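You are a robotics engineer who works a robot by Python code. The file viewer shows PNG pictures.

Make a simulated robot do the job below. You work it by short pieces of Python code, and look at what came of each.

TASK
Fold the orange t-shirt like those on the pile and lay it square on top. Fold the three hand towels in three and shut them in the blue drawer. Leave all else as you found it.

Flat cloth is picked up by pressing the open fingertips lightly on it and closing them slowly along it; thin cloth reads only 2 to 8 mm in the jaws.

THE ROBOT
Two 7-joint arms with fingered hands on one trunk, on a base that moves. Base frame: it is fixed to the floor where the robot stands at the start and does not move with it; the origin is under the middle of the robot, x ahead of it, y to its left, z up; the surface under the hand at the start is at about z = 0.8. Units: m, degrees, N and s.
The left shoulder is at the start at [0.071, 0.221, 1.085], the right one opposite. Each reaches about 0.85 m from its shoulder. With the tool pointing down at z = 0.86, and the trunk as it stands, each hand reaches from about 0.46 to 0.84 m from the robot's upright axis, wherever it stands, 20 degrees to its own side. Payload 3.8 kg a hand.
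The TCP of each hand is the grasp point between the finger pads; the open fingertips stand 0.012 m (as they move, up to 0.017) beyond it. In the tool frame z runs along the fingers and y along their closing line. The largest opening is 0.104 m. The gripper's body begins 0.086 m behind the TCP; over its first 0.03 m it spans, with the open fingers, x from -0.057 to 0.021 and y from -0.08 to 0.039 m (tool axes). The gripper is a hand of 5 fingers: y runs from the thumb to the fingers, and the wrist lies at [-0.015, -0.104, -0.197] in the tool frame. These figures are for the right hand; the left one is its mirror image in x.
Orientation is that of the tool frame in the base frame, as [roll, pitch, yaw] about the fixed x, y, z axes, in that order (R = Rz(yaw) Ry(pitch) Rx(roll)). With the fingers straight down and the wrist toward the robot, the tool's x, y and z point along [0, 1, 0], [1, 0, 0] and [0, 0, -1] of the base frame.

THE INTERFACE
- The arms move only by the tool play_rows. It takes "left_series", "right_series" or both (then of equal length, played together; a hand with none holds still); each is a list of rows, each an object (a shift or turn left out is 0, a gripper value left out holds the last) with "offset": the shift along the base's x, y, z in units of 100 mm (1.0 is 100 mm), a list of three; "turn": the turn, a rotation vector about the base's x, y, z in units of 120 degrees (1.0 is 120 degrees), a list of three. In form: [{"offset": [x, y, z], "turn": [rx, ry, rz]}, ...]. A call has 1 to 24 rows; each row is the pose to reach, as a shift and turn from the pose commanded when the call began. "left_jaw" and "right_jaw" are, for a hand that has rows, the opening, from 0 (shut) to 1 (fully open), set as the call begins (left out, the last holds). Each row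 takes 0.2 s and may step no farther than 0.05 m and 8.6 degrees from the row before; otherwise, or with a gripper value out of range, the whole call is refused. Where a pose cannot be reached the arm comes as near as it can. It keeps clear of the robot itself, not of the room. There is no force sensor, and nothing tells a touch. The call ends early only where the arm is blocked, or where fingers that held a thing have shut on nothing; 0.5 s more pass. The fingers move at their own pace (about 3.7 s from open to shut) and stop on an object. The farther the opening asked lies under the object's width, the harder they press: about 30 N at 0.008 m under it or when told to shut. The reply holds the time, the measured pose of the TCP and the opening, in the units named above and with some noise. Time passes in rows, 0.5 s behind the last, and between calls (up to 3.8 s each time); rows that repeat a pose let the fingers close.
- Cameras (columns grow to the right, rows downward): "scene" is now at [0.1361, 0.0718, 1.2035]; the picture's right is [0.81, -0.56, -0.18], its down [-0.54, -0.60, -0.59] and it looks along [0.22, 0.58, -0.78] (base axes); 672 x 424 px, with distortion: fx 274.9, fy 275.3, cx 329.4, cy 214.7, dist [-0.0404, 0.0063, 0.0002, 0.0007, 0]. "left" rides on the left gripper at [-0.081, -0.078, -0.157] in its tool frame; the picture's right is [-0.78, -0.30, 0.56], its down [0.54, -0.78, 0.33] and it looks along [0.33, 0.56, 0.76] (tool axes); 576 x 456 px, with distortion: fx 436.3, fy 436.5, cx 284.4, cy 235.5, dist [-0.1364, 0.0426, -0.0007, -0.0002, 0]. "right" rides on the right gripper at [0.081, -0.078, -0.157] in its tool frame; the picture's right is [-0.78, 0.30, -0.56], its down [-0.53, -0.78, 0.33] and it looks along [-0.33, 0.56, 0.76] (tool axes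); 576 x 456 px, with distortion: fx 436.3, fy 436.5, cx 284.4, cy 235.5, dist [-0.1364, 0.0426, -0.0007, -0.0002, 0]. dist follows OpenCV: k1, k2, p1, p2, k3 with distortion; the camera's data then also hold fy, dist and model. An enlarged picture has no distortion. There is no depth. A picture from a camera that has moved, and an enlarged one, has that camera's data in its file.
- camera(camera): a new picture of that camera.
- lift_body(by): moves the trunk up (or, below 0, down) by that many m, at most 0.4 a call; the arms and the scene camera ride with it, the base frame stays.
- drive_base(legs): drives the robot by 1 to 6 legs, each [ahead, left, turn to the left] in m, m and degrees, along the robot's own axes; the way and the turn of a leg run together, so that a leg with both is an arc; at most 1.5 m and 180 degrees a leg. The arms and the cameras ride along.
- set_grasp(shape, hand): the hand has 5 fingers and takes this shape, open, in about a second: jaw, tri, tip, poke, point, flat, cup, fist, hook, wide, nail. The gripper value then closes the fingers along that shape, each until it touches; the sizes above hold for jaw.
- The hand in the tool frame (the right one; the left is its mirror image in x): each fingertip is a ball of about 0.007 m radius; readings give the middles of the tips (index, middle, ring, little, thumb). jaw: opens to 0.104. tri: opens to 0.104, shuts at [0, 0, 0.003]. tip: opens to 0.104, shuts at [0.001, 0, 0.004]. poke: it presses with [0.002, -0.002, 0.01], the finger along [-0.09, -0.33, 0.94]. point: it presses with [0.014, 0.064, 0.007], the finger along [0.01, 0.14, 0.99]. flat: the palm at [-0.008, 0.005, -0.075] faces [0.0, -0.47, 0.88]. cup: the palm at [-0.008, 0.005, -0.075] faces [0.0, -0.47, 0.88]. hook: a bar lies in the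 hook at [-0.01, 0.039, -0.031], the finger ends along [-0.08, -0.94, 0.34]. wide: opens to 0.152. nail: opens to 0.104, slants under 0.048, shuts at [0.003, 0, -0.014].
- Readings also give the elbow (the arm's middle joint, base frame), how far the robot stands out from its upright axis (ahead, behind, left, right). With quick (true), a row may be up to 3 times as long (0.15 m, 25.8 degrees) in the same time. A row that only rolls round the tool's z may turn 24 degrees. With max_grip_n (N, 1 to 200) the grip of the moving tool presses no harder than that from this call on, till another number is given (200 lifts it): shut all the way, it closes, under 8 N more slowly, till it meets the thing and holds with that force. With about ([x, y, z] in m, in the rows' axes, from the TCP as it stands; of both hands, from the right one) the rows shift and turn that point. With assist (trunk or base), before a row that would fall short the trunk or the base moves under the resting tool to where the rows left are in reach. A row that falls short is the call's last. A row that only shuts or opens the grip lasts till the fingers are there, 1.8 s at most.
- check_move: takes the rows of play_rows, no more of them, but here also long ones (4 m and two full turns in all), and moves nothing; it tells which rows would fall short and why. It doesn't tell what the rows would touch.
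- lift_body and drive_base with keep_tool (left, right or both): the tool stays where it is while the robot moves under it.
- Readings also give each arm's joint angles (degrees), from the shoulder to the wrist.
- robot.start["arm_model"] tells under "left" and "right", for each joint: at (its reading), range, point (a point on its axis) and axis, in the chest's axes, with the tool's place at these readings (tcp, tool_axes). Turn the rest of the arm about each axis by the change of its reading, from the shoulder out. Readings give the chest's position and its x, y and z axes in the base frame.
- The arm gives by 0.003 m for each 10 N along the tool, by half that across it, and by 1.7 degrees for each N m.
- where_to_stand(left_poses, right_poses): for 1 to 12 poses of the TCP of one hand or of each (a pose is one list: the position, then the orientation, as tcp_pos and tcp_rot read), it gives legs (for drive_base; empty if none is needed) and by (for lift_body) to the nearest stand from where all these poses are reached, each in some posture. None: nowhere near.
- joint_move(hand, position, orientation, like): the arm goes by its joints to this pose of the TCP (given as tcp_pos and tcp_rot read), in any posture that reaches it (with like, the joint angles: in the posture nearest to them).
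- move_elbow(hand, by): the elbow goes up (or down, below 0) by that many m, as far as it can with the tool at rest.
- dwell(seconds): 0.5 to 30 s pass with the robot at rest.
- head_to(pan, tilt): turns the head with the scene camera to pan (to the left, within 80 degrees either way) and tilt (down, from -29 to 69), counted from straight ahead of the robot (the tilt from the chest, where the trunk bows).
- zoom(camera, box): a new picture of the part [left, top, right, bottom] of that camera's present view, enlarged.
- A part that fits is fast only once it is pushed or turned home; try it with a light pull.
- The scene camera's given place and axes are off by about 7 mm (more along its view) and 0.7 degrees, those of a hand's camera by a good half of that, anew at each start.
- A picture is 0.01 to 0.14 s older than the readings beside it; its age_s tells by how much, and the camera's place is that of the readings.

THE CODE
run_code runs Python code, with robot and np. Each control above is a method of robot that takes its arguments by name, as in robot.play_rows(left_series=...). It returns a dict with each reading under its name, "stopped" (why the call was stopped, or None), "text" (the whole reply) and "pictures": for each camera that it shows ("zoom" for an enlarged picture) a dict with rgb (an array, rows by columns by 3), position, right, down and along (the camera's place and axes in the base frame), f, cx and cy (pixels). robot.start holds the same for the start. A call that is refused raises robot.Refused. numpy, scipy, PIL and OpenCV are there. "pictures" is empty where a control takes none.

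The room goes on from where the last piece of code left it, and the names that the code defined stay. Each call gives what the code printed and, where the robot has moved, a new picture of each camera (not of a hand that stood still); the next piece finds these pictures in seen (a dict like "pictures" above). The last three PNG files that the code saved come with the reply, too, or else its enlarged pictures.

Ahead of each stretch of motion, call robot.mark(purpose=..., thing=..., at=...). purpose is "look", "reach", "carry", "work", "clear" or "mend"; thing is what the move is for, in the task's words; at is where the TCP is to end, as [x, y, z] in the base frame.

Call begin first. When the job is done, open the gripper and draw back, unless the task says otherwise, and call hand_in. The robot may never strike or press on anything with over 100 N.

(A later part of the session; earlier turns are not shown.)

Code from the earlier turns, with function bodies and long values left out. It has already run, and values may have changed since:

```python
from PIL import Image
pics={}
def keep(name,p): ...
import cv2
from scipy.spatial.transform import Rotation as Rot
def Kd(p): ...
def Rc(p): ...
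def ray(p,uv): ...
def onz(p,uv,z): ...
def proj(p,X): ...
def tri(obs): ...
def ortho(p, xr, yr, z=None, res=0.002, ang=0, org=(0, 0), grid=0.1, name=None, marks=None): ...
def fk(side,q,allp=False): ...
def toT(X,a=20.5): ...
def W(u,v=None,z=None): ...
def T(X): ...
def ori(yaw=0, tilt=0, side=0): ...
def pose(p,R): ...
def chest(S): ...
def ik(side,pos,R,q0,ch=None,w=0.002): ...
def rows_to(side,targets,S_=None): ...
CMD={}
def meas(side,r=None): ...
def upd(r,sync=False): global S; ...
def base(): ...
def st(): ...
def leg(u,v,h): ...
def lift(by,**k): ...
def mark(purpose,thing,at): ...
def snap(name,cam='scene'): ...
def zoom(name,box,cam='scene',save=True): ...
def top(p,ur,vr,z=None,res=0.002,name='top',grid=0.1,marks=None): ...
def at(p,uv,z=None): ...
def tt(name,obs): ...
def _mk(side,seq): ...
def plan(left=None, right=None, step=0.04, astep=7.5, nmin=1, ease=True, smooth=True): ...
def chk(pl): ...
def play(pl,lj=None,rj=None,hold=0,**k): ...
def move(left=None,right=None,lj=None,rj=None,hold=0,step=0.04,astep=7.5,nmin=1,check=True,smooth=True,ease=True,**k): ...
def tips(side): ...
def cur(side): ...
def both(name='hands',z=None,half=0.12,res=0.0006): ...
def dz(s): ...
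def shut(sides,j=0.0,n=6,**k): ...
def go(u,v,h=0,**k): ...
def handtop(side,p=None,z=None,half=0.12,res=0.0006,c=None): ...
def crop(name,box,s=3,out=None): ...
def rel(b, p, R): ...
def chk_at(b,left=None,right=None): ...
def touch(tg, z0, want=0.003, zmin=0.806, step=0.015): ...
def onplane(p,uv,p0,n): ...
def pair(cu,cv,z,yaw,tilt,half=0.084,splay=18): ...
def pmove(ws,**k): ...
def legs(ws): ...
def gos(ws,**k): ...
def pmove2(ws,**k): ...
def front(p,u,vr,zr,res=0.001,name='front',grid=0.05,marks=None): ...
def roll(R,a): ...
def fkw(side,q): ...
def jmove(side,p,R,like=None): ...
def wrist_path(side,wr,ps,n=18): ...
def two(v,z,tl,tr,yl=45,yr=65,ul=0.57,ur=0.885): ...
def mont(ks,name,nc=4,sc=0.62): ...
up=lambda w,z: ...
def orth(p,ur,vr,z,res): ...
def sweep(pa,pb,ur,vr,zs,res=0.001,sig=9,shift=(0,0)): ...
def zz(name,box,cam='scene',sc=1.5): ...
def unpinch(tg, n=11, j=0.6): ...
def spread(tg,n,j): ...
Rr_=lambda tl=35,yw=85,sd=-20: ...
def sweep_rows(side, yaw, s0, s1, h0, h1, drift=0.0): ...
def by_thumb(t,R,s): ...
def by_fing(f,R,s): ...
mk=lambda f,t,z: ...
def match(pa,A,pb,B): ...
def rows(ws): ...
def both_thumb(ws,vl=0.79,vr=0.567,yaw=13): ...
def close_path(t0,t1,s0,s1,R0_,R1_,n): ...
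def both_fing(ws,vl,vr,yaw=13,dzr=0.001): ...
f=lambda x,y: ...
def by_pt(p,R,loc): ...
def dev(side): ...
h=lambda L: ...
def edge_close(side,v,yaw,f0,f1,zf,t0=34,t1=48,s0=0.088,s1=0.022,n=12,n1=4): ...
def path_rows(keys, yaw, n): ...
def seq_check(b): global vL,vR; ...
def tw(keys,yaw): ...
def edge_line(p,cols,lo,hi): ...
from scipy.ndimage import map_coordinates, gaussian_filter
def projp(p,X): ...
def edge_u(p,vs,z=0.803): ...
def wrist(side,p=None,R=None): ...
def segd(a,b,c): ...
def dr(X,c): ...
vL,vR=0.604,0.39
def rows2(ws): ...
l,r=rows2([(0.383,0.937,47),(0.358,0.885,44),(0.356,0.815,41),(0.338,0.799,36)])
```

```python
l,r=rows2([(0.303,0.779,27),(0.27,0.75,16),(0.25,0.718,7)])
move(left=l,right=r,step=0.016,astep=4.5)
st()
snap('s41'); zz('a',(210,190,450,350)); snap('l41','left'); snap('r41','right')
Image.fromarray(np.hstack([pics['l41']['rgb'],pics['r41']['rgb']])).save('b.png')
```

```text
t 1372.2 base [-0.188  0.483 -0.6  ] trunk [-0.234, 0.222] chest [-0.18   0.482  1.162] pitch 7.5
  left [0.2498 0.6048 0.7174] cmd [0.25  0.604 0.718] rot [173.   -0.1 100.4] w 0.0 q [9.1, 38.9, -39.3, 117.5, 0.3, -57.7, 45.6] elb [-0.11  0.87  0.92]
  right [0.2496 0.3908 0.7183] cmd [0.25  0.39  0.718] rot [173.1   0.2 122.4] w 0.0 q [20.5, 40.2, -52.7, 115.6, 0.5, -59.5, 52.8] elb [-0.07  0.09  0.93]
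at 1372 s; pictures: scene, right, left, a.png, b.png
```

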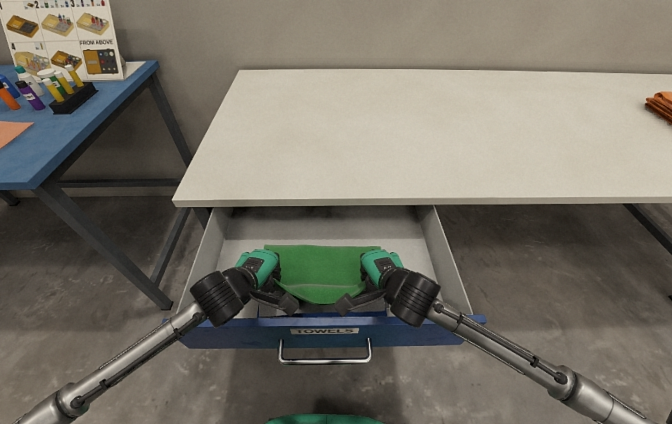

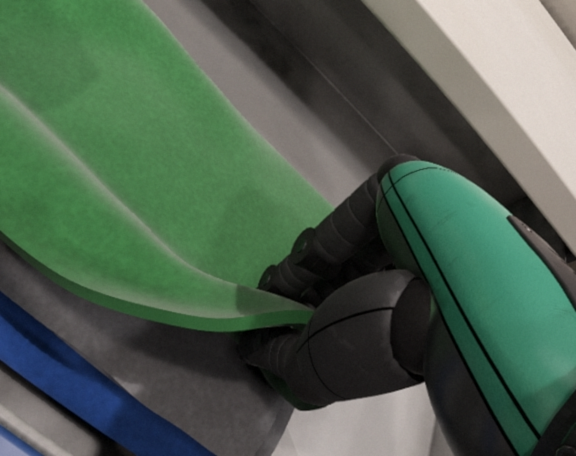

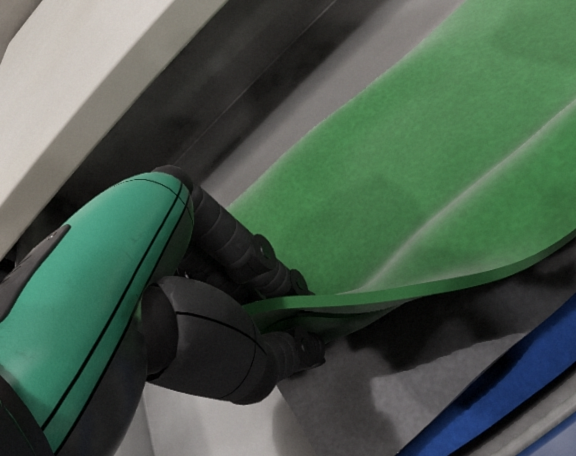

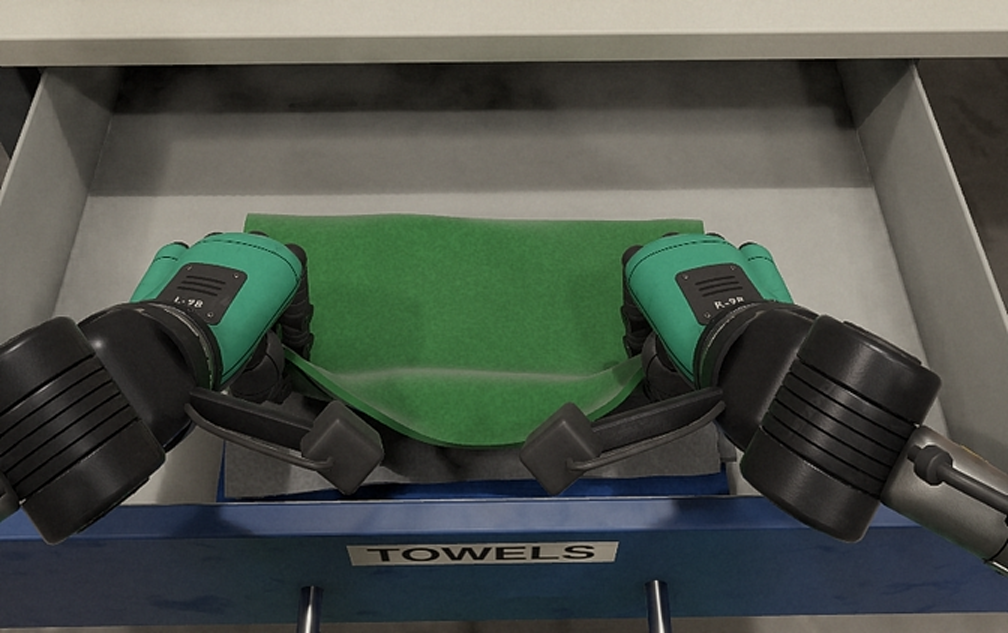

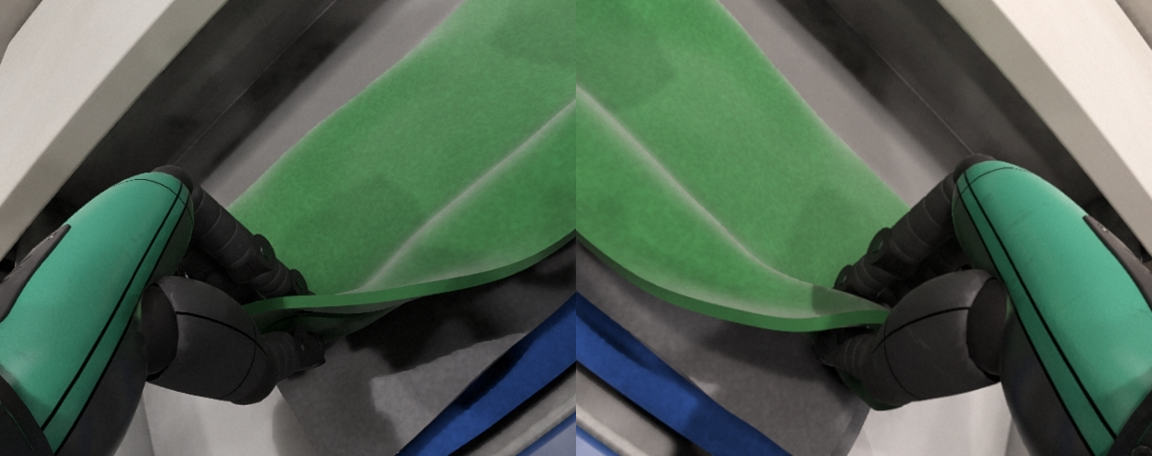

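```python
mark('clear','green hand towel',(0.27,0.49,0.83))
l,r=rows2([(0.248,0.721,5)])
move(left=l,right=r,lj=0.55,rj=0.55,nmin=2,hold=4)
l,r=rows2([(0.24,0.733,3),(0.233,0.765,3),(0.24,0.80,6)])
l+=[((0.262,0.66,0.835),ori(-10,14))]; r+=[((0.262,0.335,0.835),ori(12,14))]
move(left=l,right=r,step=0.022)
st()
snap('s42'); zz('a',(210,190,450,350)); snap('l42','left'); snap('r42','right')
Image.fromarray(np.hstack([pics['l42']['rgb'],pics['r42']['rgb']])).save('b.png')
```

```text
t 1375.6 base [-0.188  0.483 -0.6  ] trunk [-0.234, 0.222] chest [-0.18   0.483  1.162] pitch 7.5
  left [0.2614 0.661  0.835 ] cmd [0.262 0.66  0.835] rot [165.9   0.  100.3] w 0.0569 q [5.5, 54.1, -24.5, 133.7, 12.5, -59.0, 45.9] elb [-0.12  0.93  0.98]
  right [0.2612 0.3358 0.8359] cmd [0.262 0.335 0.835] rot [165.9   0.1 122.4] w 0.0569 q [20.4, 56.0, -41.1, 132.7, 10.9, -60.7, 52.7] elb [-0.08  0.03  0.99]
at 1376 s; pictures: scene, right, left, a.png, b.png
```

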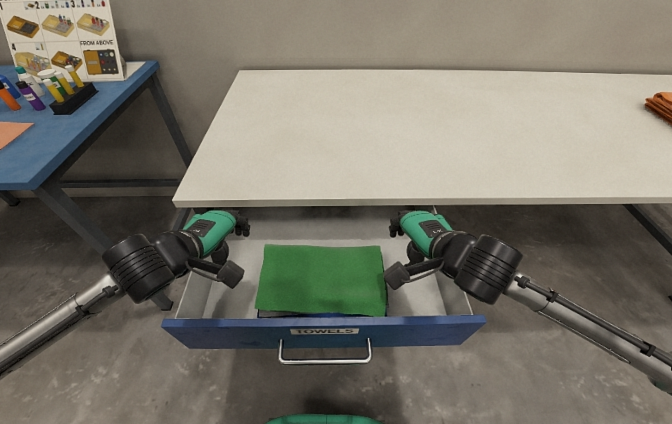

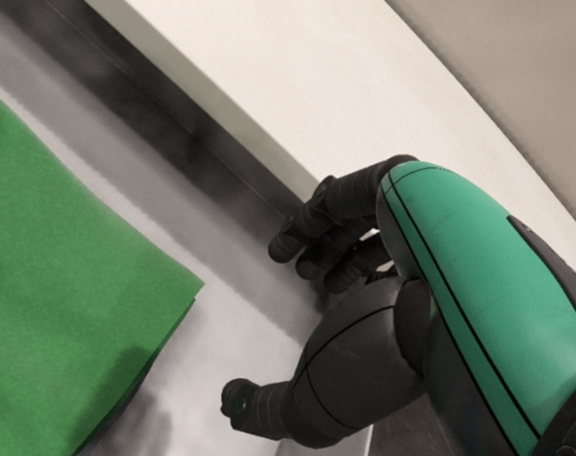

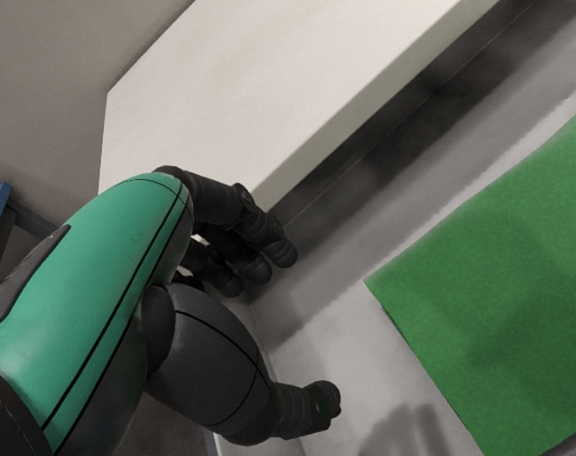

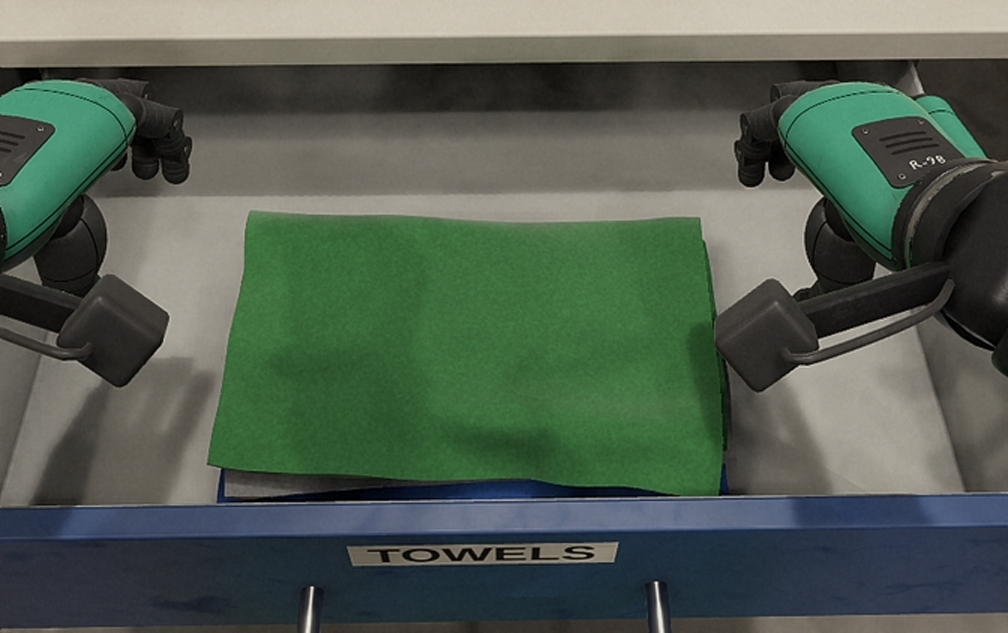

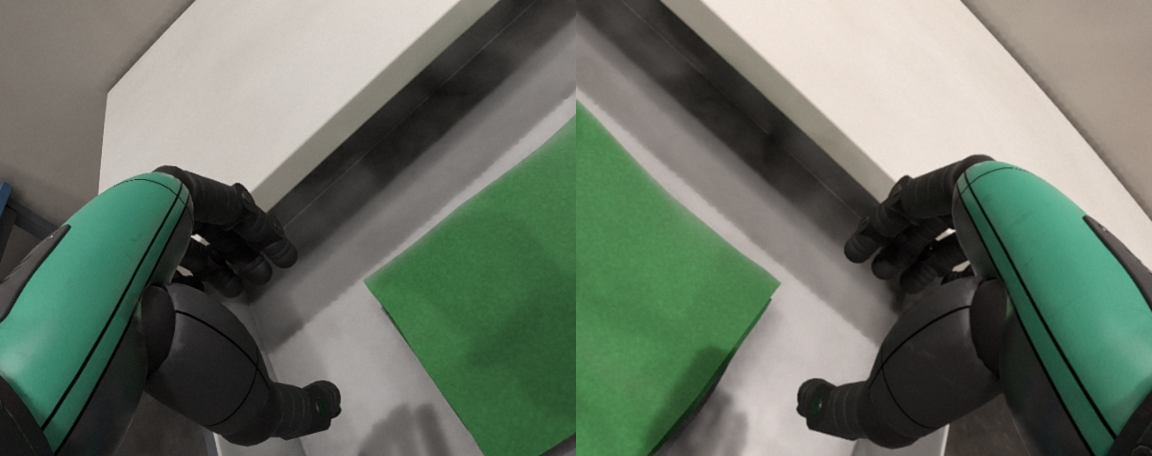

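```python
for z in (0.68,0.70,0.72): 
    q=at(pics['a'],np.array([(248,211),(700,218),(208,464),(718,495)])/1.5,z); print(z,q.round(3).tolist(),np.linalg.norm(q[0]-q[1]).round(3))
tt('far-left',[('a',(248/1.5,211/1.5)),('l42',(364,281))]); tt('far-right',[('a',(700/1.5,218/1.5)),('r42',(204,284))])
print('panel top',at(pics['s42'],[(162,326),(486,322),(163,320),(484,316)],0.765).round(3).tolist())
print('bar',at(pics['s42'],[(283,362),(367,361)],0.693).round(3).tolist())
def pose6(p,R): return [float(x) for x in W(p)]+[float(x) for x in Rot.from_matrix(R).as_euler('xyz',degrees=True)]
for tl,z in ((56,0.675),(45,0.67)):
    ps=[pose6((u,0.365,z),ori(5,tl)) for u in (0.09,0.2,0.32,0.445)]
    print(tl,robot.where_to_stand(right_poses=ps)['text'][:200])
```

```text
0.68 [[0.371, 0.65, 0.68], [0.363, 0.345, 0.68], [0.197, 0.647, 0.68], [0.177, 0.359, 0.68]] 0.305
0.7 [[0.357, 0.644, 0.7], [0.35, 0.349, 0.7], [0.189, 0.642, 0.7], [0.17, 0.363, 0.7]] 0.295
0.72 [[0.344, 0.639, 0.72], [0.336, 0.354, 0.72], [0.181, 0.636, 0.72], [0.162, 0.367, 0.72]] 0.285
far-left [0.3532 0.6442 0.7098] [0.0032, 0.0032]
far-right [0.3097 0.3617 0.7604] [0.0016, 0.0016]
panel top [[0.128, 0.793, 0.765], [0.131, 0.186, 0.765], [0.139, 0.795, 0.765], [0.142, 0.186, 0.765]]
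bar [[0.083, 0.571, 0.693], [0.084, 0.407, 0.693]]
56 legs: [[0.0, 0.075, 0.0]]
by: -0.1
45 legs: []
by: -0.1
at 1376 s; pictures: scene
```

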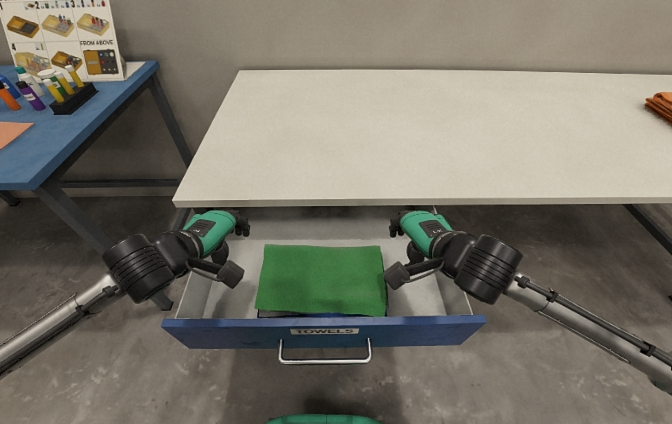

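```python
for b in ((-0.26,0.483,0),(-0.29,0.55,0),(-0.26,0.58,0)):
  for (v,z,tl,yw) in ((0.47,0.675,22,15),(0.36,0.68,50,5)):
    Rr=[((0.10,v-0.03,0.83),ori(yw,tl*0.8)),((0.04,v,0.78),ori(yw,tl)),((0.04,v,z),ori(yw,tl)),((0.2,v,z),ori(yw,tl)),((0.385 if tl<30 else 0.445,v,z),ori(yw,tl))]
    print(b,tl,chk_at(b,None,Rr)[:230])
```

```text
(-0.26, 0.483, 0) 22 every row is in reach
(-0.26, 0.483, 0) 50 right hand would fall short: row 8, 9, 10, 11, 12, 13, 14, 15, 16, 17, 18, 19, 20, 21 (row 8: the arm would meet the robot's body; short by 0.031 m and 0.0 degrees; another posture of the arm reaches the last pose; with assist the
(-0.29, 0.55, 0) 22 every row is in reach
(-0.29, 0.55, 0) 50 right hand would fall short: row 21 (row 21: joint 7 at its end (1 is at the shoulder); short by 0.019 m and 0.0 degrees; the last pose is in reach with the trunk moved by -0.1 m; with assist the robot looks for a place from which
(-0.26, 0.58, 0) 22 right hand would fall short: row 3, 4, 5 (row 3: joint 4 at its end (1 is at the shoulder); short by 0.026 m and 1.0 degrees; another posture of the arm reaches the last pose; with assist the robot looks for a place from which the
(-0.26, 0.58, 0) 50 every row is in reach
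at 1376 s; pictures: scene
```

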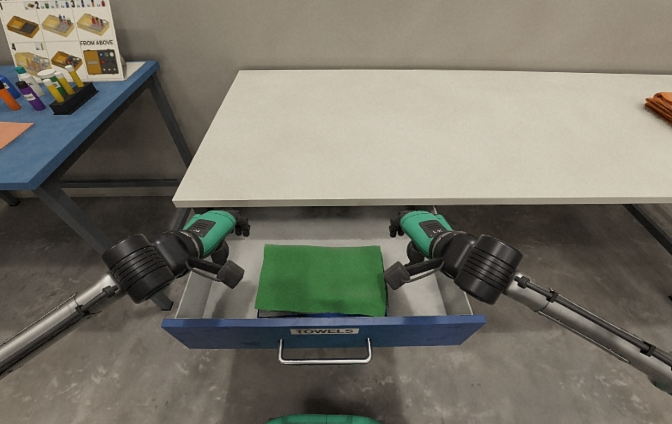

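```python
b=(-0.26,0.58,0)
Rr=[((0.095,0.375,0.825),ori(8,32)),((0.068,0.352,0.755),ori(5,47)),((0.098,0.35,0.668),ori(5,50))]
c=chk_at(b,None,Rr+[((0.25,0.35,0.668),ori(5,50)),((0.445,0.35,0.668),ori(5,50))]); print(c)
if 'short' not in c:
    mark('reach','blue drawer',(0.12,0.35,0.668))
    go(*b)
    move(right=Rr,rj=0.0,step=0.025,astep=5.5)
    st(); print(tips('right').round(3))
    snap('s43'); snap('r43','right')
    print('panel top',at(pics['s43'],[(486,322)],0.765).round(3).tolist())
```

```text
right hand would fall short: row 3, 17 (row 3: joint 4 at its end (1 is at the shoulder); short by 0.023 m and 4.0 degrees; the last pose is in reach with the trunk moved by -0.05 m; with assist the robot looks for a place from which the rows are in reach)
at 1376 s; pictures: scene
```

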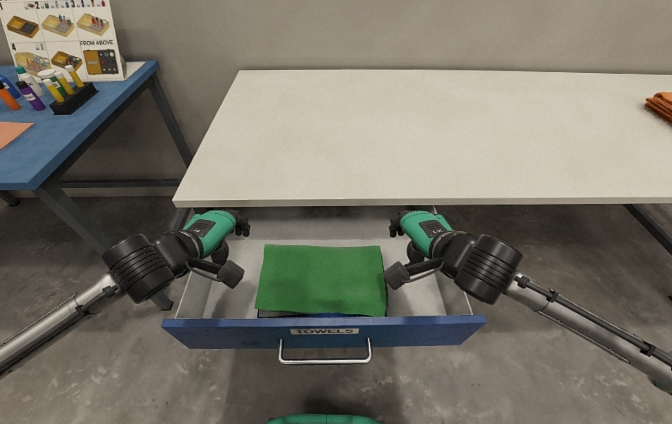

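```python
for b in ((-0.26,0.58,0),(-0.26,0.55,0),(-0.25,0.55,0)):
  for z,tl in ((0.675,46),(0.68,48)):
    Rr=[((0.10,0.39,0.815),ori(8,20)),((0.066,0.352,0.755),ori(5,36)),((0.098,0.35,z),ori(5,tl))]
    print(b,z,tl,chk_at(b,None,Rr+[((0.25,0.35,z),ori(5,tl)),((0.448,0.35,z),ori(5,tl))])[:200])
```

```text
(-0.26, 0.58, 0) 0.675 46 right hand would fall short: row 3 (row 3: joint 4 at its end (1 is at the shoulder); short by 0.024 m and 2.0 degrees; another posture of the arm reaches the last pose; with assist the robot looks fo
(-0.26, 0.58, 0) 0.68 48 right hand would fall short: row 3 (row 3: joint 4 at its end (1 is at the shoulder); short by 0.024 m and 2.0 degrees; another posture of the arm reaches the last pose; with assist the robot looks fo
(-0.26, 0.55, 0) 0.675 46 right hand would fall short: row 3 (row 3: joint 4 at its end (1 is at the shoulder); short by 0.021 m and 2.0 degrees; another posture of the arm reaches the last pose; with assist the robot looks fo
(-0.26, 0.55, 0) 0.68 48 right hand would fall short: row 3 (row 3: joint 4 at its end (1 is at the shoulder); short by 0.021 m and 2.0 degrees; another posture of the arm reaches the last pose; with assist the robot looks fo
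(-0.25, 0.55, 0) 0.675 46 right hand would fall short: row 2, 3 (row 2: joint 4 at its end (1 is at the shoulder); short by 0.003 m and 0.0 degrees; another posture of the arm reaches the last pose; with assist the robot looks
(-0.25, 0.55, 0) 0.68 48 right hand would fall short: row 3, 4 (row 3: joint 4 at its end (1 is at the shoulder); short by 0.034 m and 3.0 degrees; another posture of the arm reaches the last pose; with assist the robot looks
at 1376 s; pictures: scene
```

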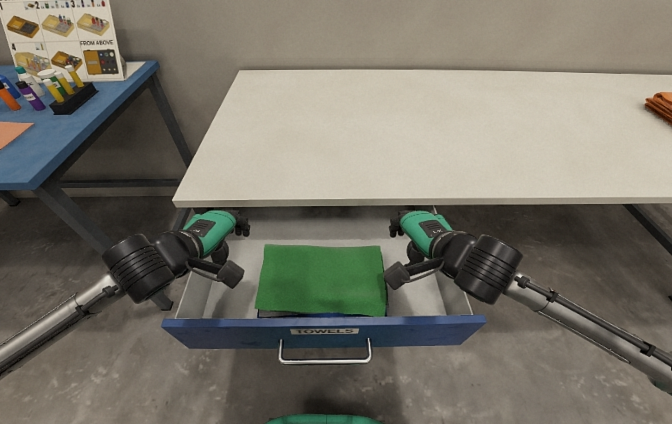

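```python
b=(-0.26,0.56,0); zp,tp=0.677,47
Rr=[((0.17,0.385,0.825),ori(9,30)),((0.095,0.355,0.808),ori(5,45)),((0.066,0.35,0.745),ori(5,tp)),((0.098,0.35,zp),ori(5,tp))]
c=chk_at(b,None,Rr+[((0.25,0.35,zp),ori(5,tp)),((0.448,0.35,zp),ori(5,tp))]); print(c)
if 'short' not in c:
    mark('reach','blue drawer',(0.12,0.35,zp))
    go(*b)
    move(right=Rr,rj=0.0,step=0.022,astep=5.5)
    st(); print(tips('right').round(3))
    snap('s43'); snap('r43','right')
```

```text
every row is in reach
t 1380.8 base [-0.261  0.56   0.3  ] trunk [-0.235, 0.222] chest [-0.254  0.559  1.163] pitch 7.4
  left [0.1868 0.7417 0.8348] cmd [0.1871 0.7418 0.8346] rot [165.9  -0.1 101. ] w 0.0569 q [5.7, 53.8, -24.7, 133.5, 12.4, -59.1, 45.8] elb [-0.19  1.01  0.98]
  right [0.0979 0.3498 0.6769] cmd [0.098 0.35  0.677] rot [132.9   0.1 115.4] w 0.0 q [-17.6, 47.0, -41.3, 102.6, -101.2, -50.5, 134.4] elb [-0.28  0.14  0.96]
[[0.103 0.356 0.677]
 [0.103 0.339 0.675]
 [0.104 0.323 0.679]
 [0.096 0.307 0.689]
 [0.096 0.35  0.67 ]]
at 1381 s; pictures: scene, right, left
```

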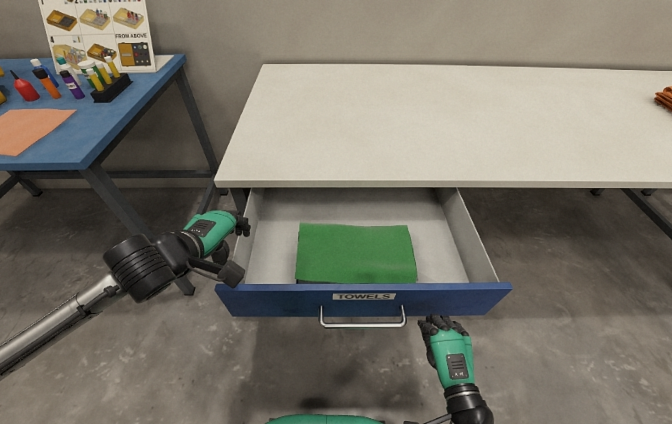

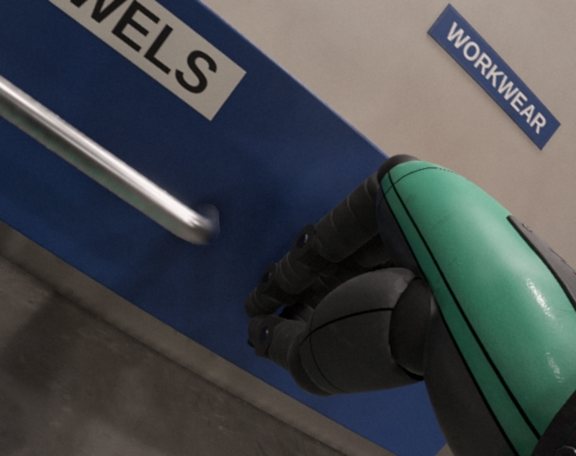

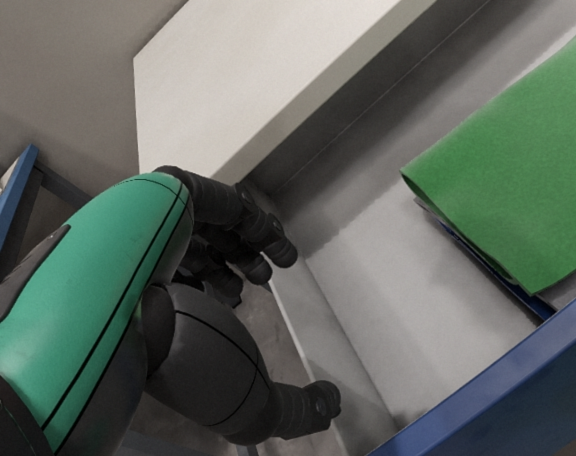

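```python
mark('work','blue drawer',(0.436,0.35,zp))
move(right=[((0.122,0.35,zp),None)],step=0.012)
print(dev('right'))
move(right=[((0.405,0.35,zp),None)],step=0.018)
st(); print(dev('right'),tips('right').round(3))
snap('s44'); zz('a',(200,150,480,290)); snap('r44','right')
```

```text
[-0.0001  0.0007  0.0002]
t 1385.1 base [-0.261  0.56   0.3  ] trunk [-0.235, 0.222] chest [-0.255  0.559  1.163] pitch 7.4
  left [0.186  0.742  0.8354] cmd [0.1871 0.7418 0.8346] rot [165.9   0.  101. ] w 0.0569 q [5.7, 53.8, -24.7, 133.5, 12.3, -59.1, 45.8] elb [-0.19  1.01  0.98]
  right [0.4001 0.3521 0.6767] cmd [0.405 0.35  0.677] rot [132.9   0.3 115.4] w 0.0 q [33.4, 23.9, -49.6, 52.0, -105.0, -28.1, 150.7] elb [-0.07  0.24  0.92]
[-0.0049  0.0021 -0.0003] [[0.403 0.358 0.675]
 [0.4   0.341 0.674]
 [0.403 0.325 0.679]
 [0.398 0.309 0.689]
 [0.397 0.351 0.668]]
at 1385 s; pictures: scene, right, a.png
```

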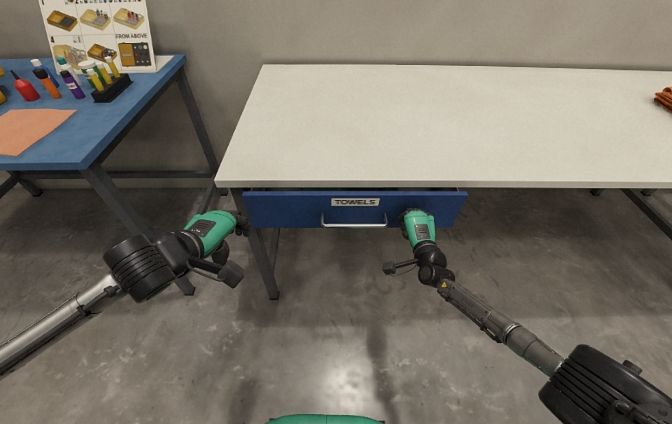

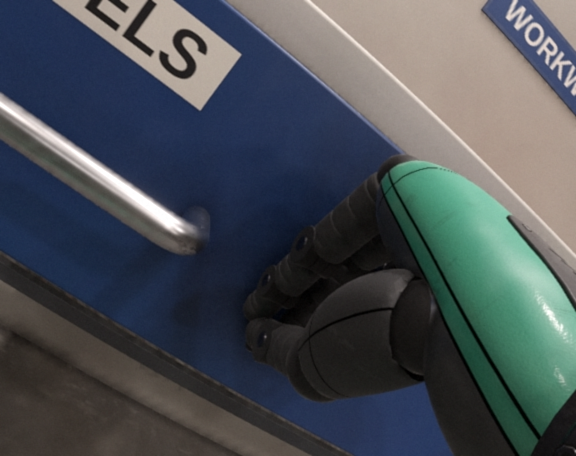

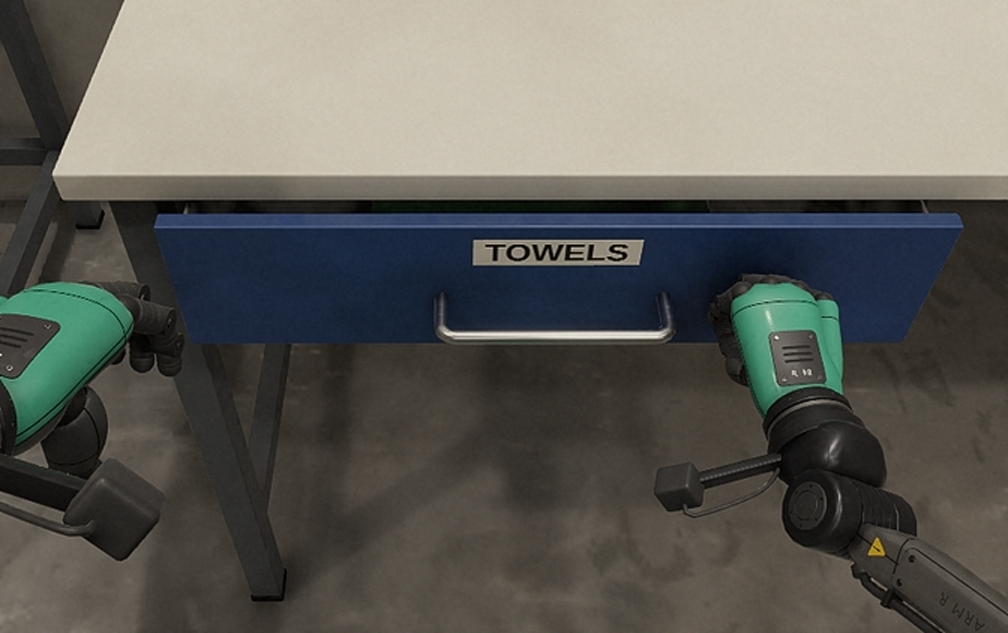

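```python
print('panel front top',at(pics['a'],np.array([(156,227),(963,227)])/1.5,0.765).round(3).tolist())
for u in (0.432,0.439,0.445,0.451):
    move(right=[((u,0.35,zp),None)],step=0.008)
    d=dev('right'); print(u,T(meas('right')[0]).round(4),d)
    if d[0]<-0.0085: break
snap('s45'); zz('a',(200,150,480,290)); snap('r45','right')
```

```text
panel front top [[0.395, 0.791, 0.765], [0.397, 0.19, 0.765]]
0.432 [0.4284 0.3515 0.6765] [-0.0036  0.0015 -0.0005]
0.439 [0.4352 0.3516 0.6765] [-0.0038  0.0016 -0.0005]
0.445 [0.4382 0.3508 0.6769] [-0.0068  0.0008 -0.0001]
0.451 [0.441  0.3509 0.678 ] [-0.01    0.0009  0.001 ]
at 1388 s; pictures: scene, right, a.png
```

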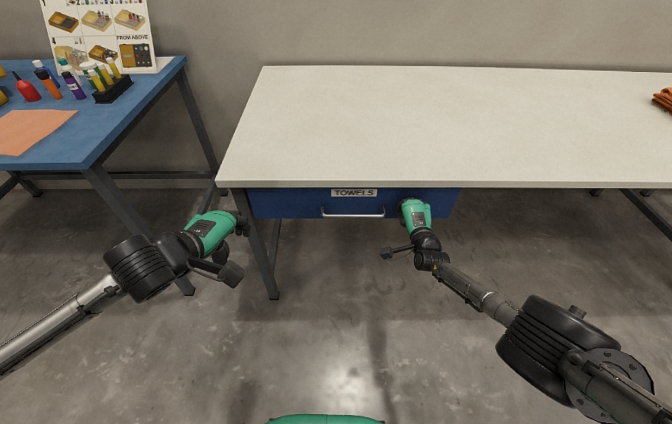

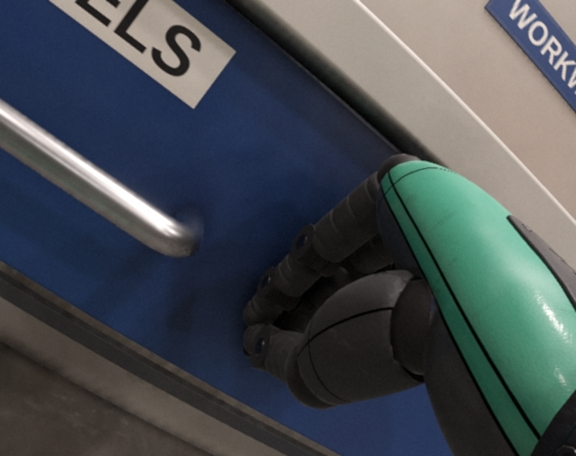

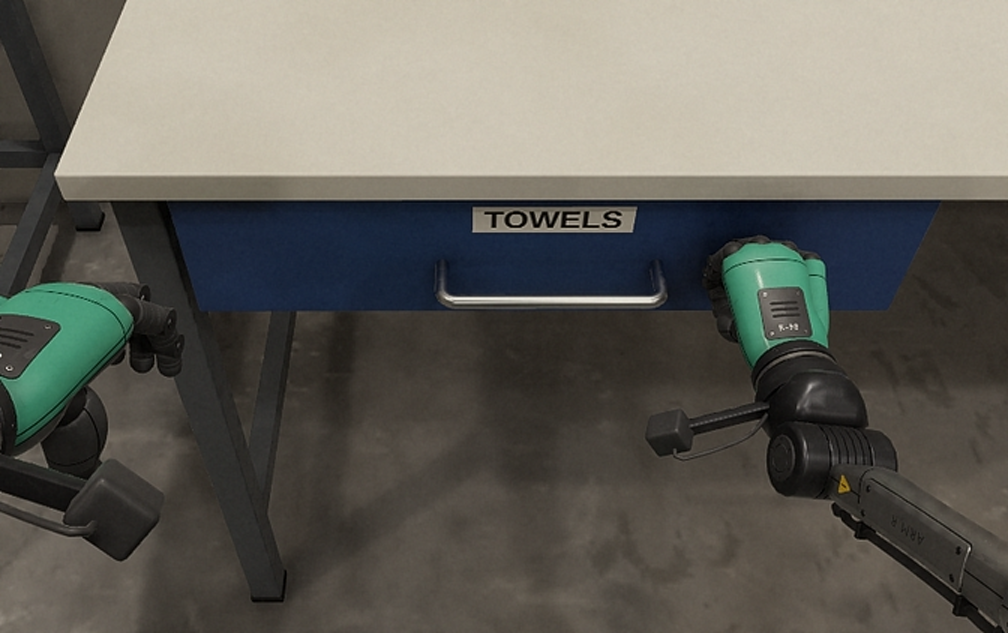

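```python
print('bar now',at(pics['a'],np.array([(470,302),(640,302)])/1.5,0.693).round(3).tolist())
print('table edge now',at(pics['a'],np.array([(300,177),(800,177)])/1.5,0.803).round(3).tolist())
print(tips('right').round(3))
print([k for k in pics.keys()][-140:-60])
```

```text
bar now [[0.383, 0.557, 0.693], [0.384, 0.422, 0.693]]
table edge now [[0.408, 0.681, 0.803], [0.409, 0.317, 0.803]]
[[0.441 0.357 0.676]
 [0.436 0.341 0.674]
 [0.44  0.325 0.678]
 [0.438 0.308 0.69 ]
 [0.436 0.35  0.668]]
['s33', 'r33', 's34', 'r34', 's35', 's36', 's37', 's38', 's39', 's40', 's41', 's42', 's43', 'l43', 's44', 's45', 's46', 's', 'r', 'l', 'z', 'zr2', 'zc', 'zd', 'zp', 'z4', 'z5', 'tw', 'zg', 'zy', 'zgr', 'zbl', 'zb2', 'l1', 'cur', 'hl', 'hr', 'gz', 'gz2', 'a', 'b', 'g1', 'g2', 'c', 'hd', 'now', 'r1', 'r5', 'r6', 's_a', 's_b', 'h1', 's_a2', 'h2', 's_c', 's_d', 'rz', 'sz', 'lz', 'bz', 'b1', 'bl', 'bs', 'h3', 'hem', 'hA', 'hB', 'hs', 'dr', 'zleft', 'zright', 's0', 'l0', 'r0', 's4', 'l5', 'l6', 'l7', 'r7', 'a7']
at 1388 s; pictures: none, as the robot has not moved
```

```python
pics['a45']=pics['a']
ks=[k for k in ['dr','now','hs','s_d','s_c','hd','hB','hA','bs'] if k in pics]
for k in ks: print(k,pics[k]['rgb'].shape,T(np.array(pics[k]['position'])).round(3),round(pics[k]['f']))
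ims=[cv2.resize(pics[k]['rgb'],(448,283)) for k in ks]
while len(ims)%3: ims.append(ims[0]*0)
Image.fromarray(np.vstack([np.hstack(ims[i:i+3]) for i in range(0,len(ims),3)])).save('m.png')
```

```text
dr (422, 672, 3) [-0.072  0.655  1.179] 457
now (424, 672, 3) [0.285 0.457 1.327] 275
hs (422, 672, 3) [-0.073  0.655  1.18 ] 484
s_d (424, 672, 3) [0.225 0.321 1.448] 275
s_c (424, 672, 3) [0.225 0.321 1.448] 275
hd (422, 672, 3) [0.285 0.457 1.327] 1290
hB (424, 672, 3) [-0.006  0.619  1.18 ] 275
hA (424, 672, 3) [0.186 0.674 1.338] 275
bs (422, 672, 3) [0.195 0.637 1.34 ] 1757
at 1388 s; pictures: m.png
```

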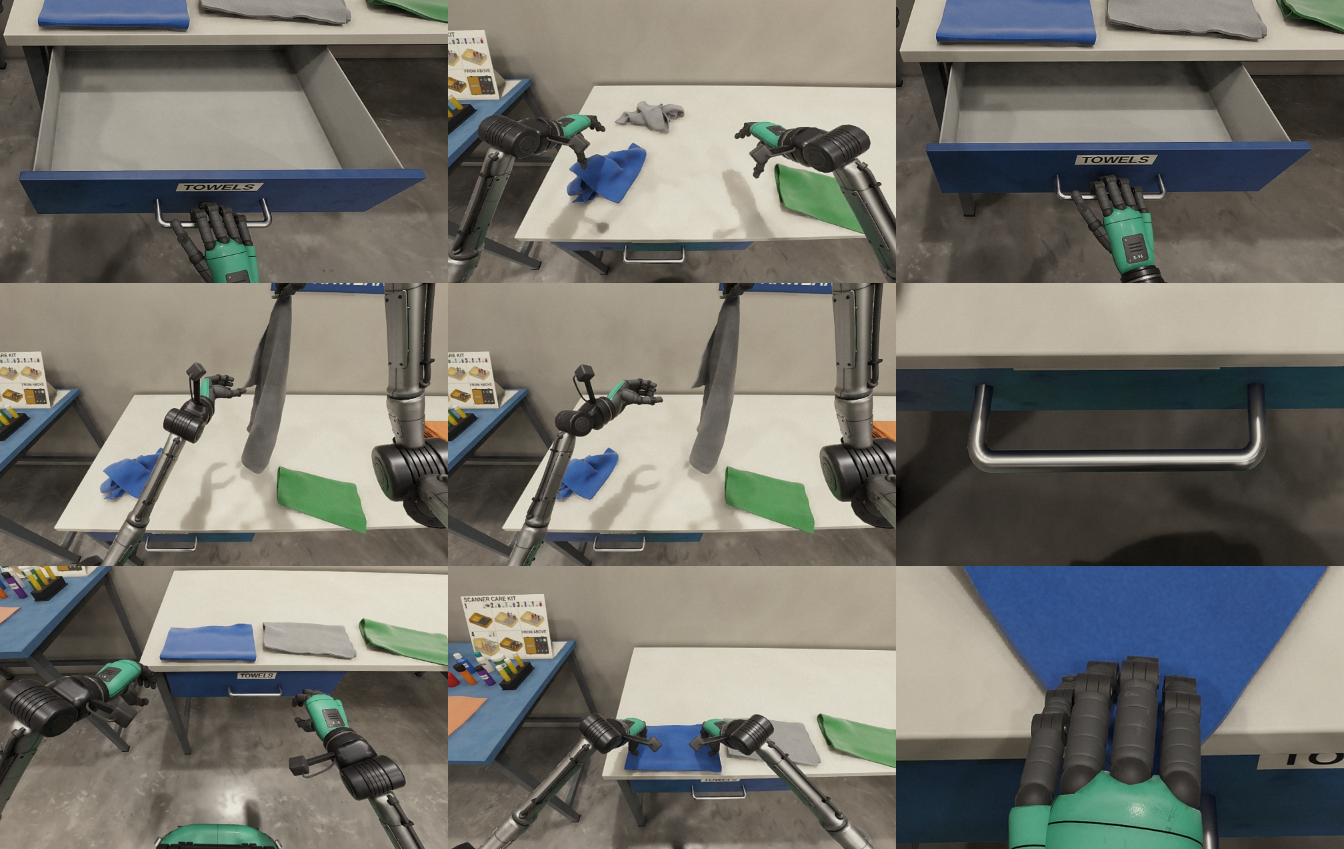

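```python
def prof(p,v,z,u0,u1):
    g=gaussian_filter(p['rgb'].astype(float).mean(2),0.5); us=np.arange(u0,u1,0.0005)
    I=np.mean([map_coordinates(g,projp(p,[(u,vv,z) for u in us])[:,::-1].T,order=1,mode='nearest') for vv in (v-0.02,v,v+0.02)],0)
    return us,I
import matplotlib; matplotlib.use('Agg'); import matplotlib.pyplot as plt
fig,ax=plt.subplots(2,1,figsize=(11,8))
for k in ('hB','hd','a45'):
    us,I=prof(pics[k],0.49,0.803,0.38,0.46); ax[0].plot(us,I,label=k)
    us,I=prof(pics[k],0.49,0.693,0.35,0.44); ax[1].plot(us,I,label=k)
for a in ax: a.legend(); a.grid()
plt.savefig('m.png')
```

```text
Traceback (most recent call last):
  File "code431", line 5, in <module>
    import matplotlib; matplotlib.use('Agg'); import matplotlib.pyplot as plt
    ^^^^^^^^^^^^^^^^^
ModuleNotFoundError: No module named 'matplotlib'
at 1388 s; pictures: none, as the robot has not moved
```

```python
def strip(p,z,u0=0.34,u1=0.47,v0=0.39,v1=0.60,res=0.0005):
    U,V=np.meshgrid(np.arange(u1,u0,-res),np.arange(v1,v0,-res),indexing='ij')
    px=projp(p,np.c_[U.ravel(),V.ravel(),np.full(U.size,z)]).reshape(*U.shape,2).astype(np.float32)
    im=cv2.remap(p['rgb'],px[...,0],px[...,1],cv2.INTER_CUBIC).copy()
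    for u in np.arange(0.35,0.47,0.01):
        y=int((u1-u)/res); cv2.line(im,(0,y),(25,y),(255,0,0),1); cv2.putText(im,'%.2f'%u,(27,y+4),0,0.35,(255,255,0),1)
    return im
Image.fromarray(np.vstack([np.hstack([strip(pics[k],z) for k in ('hB','hd','a45')]) for z in (0.803,0.693)])).save('m.png')
```

```text
at 1388 s; pictures: m.png
```

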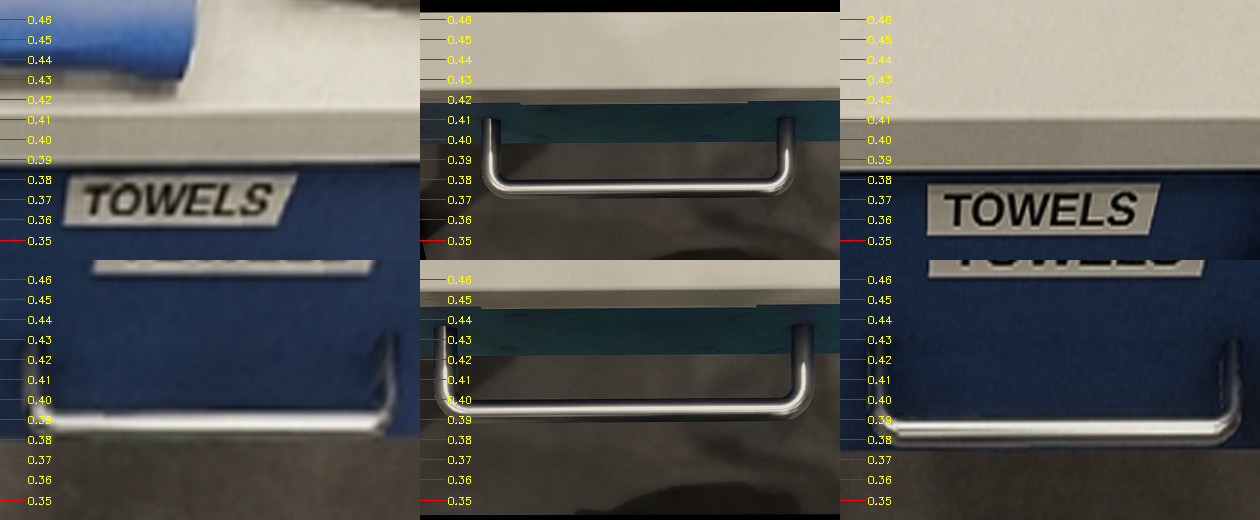

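```python
mark('clear','blue drawer',(0.25,0.34,0.73))
pl=plan(None,[((0.38,0.35,0.68),None),((0.25,0.34,0.73),ori(5,42))],step=0.03)
play({'right':pl['right'][:2]})
rest=pl['right'][2:]
play({'right':rest,'left':[CMD['left']]*len(rest)},rj=1.0,lj=1.0)
st()
snap('s46'); zz('a',(200,150,480,290))
print('bar now',prof(pics['a'],0.49,0.693,0.35,0.42)[0][np.argmax(prof(pics['a'],0.49,0.693,0.35,0.42)[1])])
Image.fromarray(cv2.resize(pics['s38']['rgb'][70:190,490:672],None,fx=5,fy=5,interpolation=cv2.INTER_CUBIC)).save('b.png')
```

```text
t 1392.1 base [-0.261  0.56   0.3  ] trunk [-0.235, 0.222] chest [-0.253  0.559  1.162] pitch 7.5
  left [0.1868 0.742  0.8349] cmd [0.1871 0.7418 0.8346] rot [165.9   0.  101. ] w 0.095 q [5.7, 53.9, -24.6, 133.7, 12.4, -59.2, 45.8] elb [-0.19  1.01  0.97]
  right [0.2501 0.34   0.7306] cmd [0.25 0.34 0.73] rot [137.7  -0.1 115.3] w 0.0947 q [-2.2, 41.0, -29.3, 102.6, -69.4, -26.9, 106.3] elb [-0.23  0.16  0.93]
bar now 0.3875
at 1393 s; pictures: scene, right, left, a.png, b.png
```

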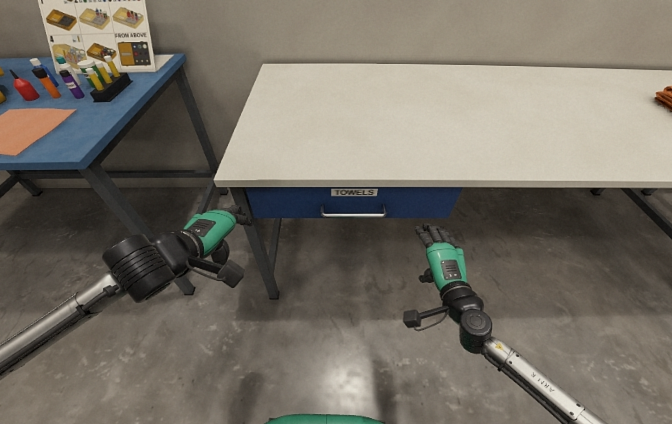

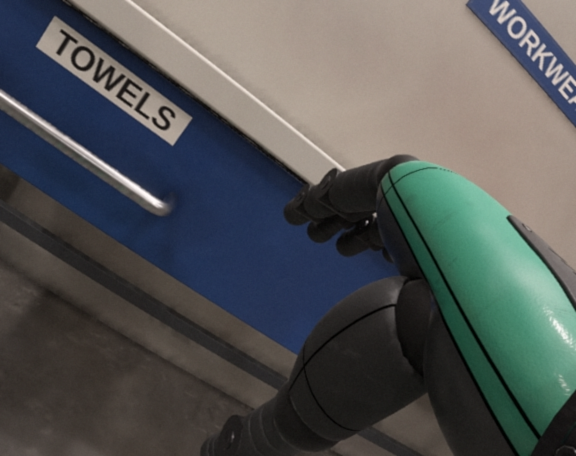

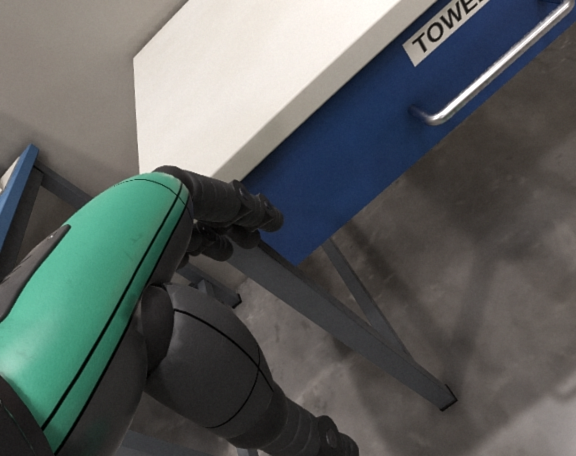

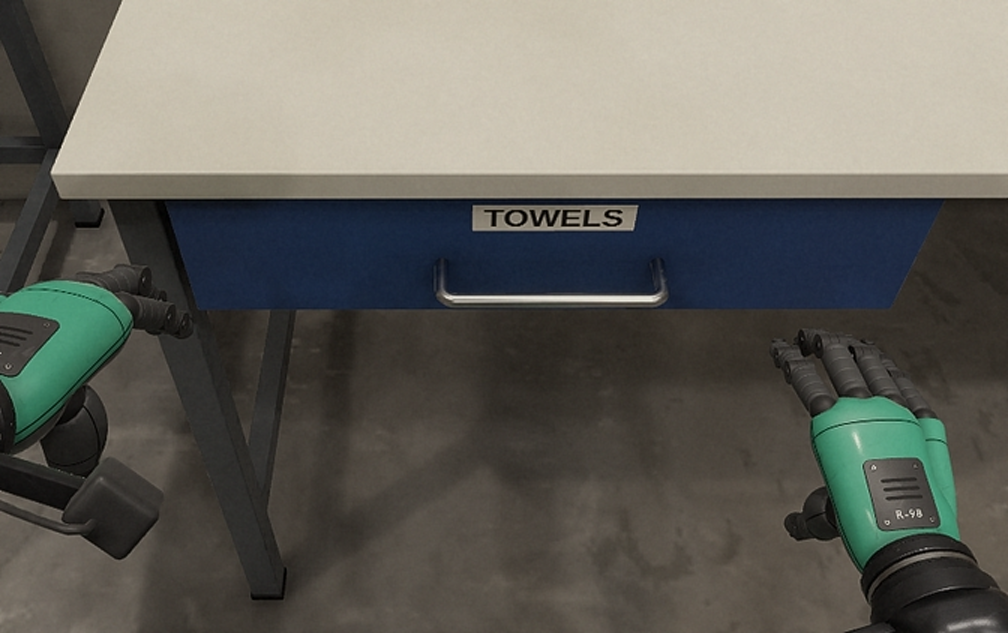

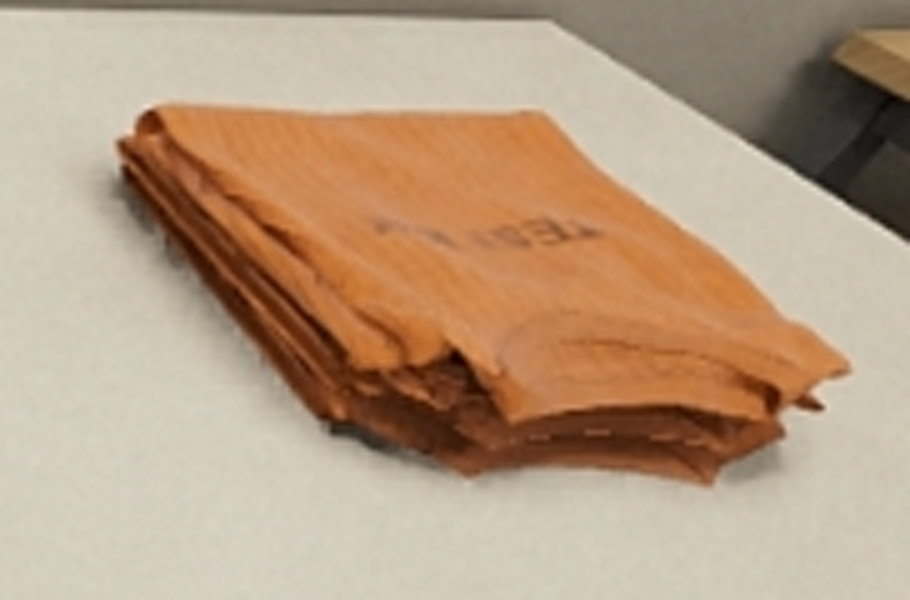

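Request:
hand_in()

```text
Handed in.
```

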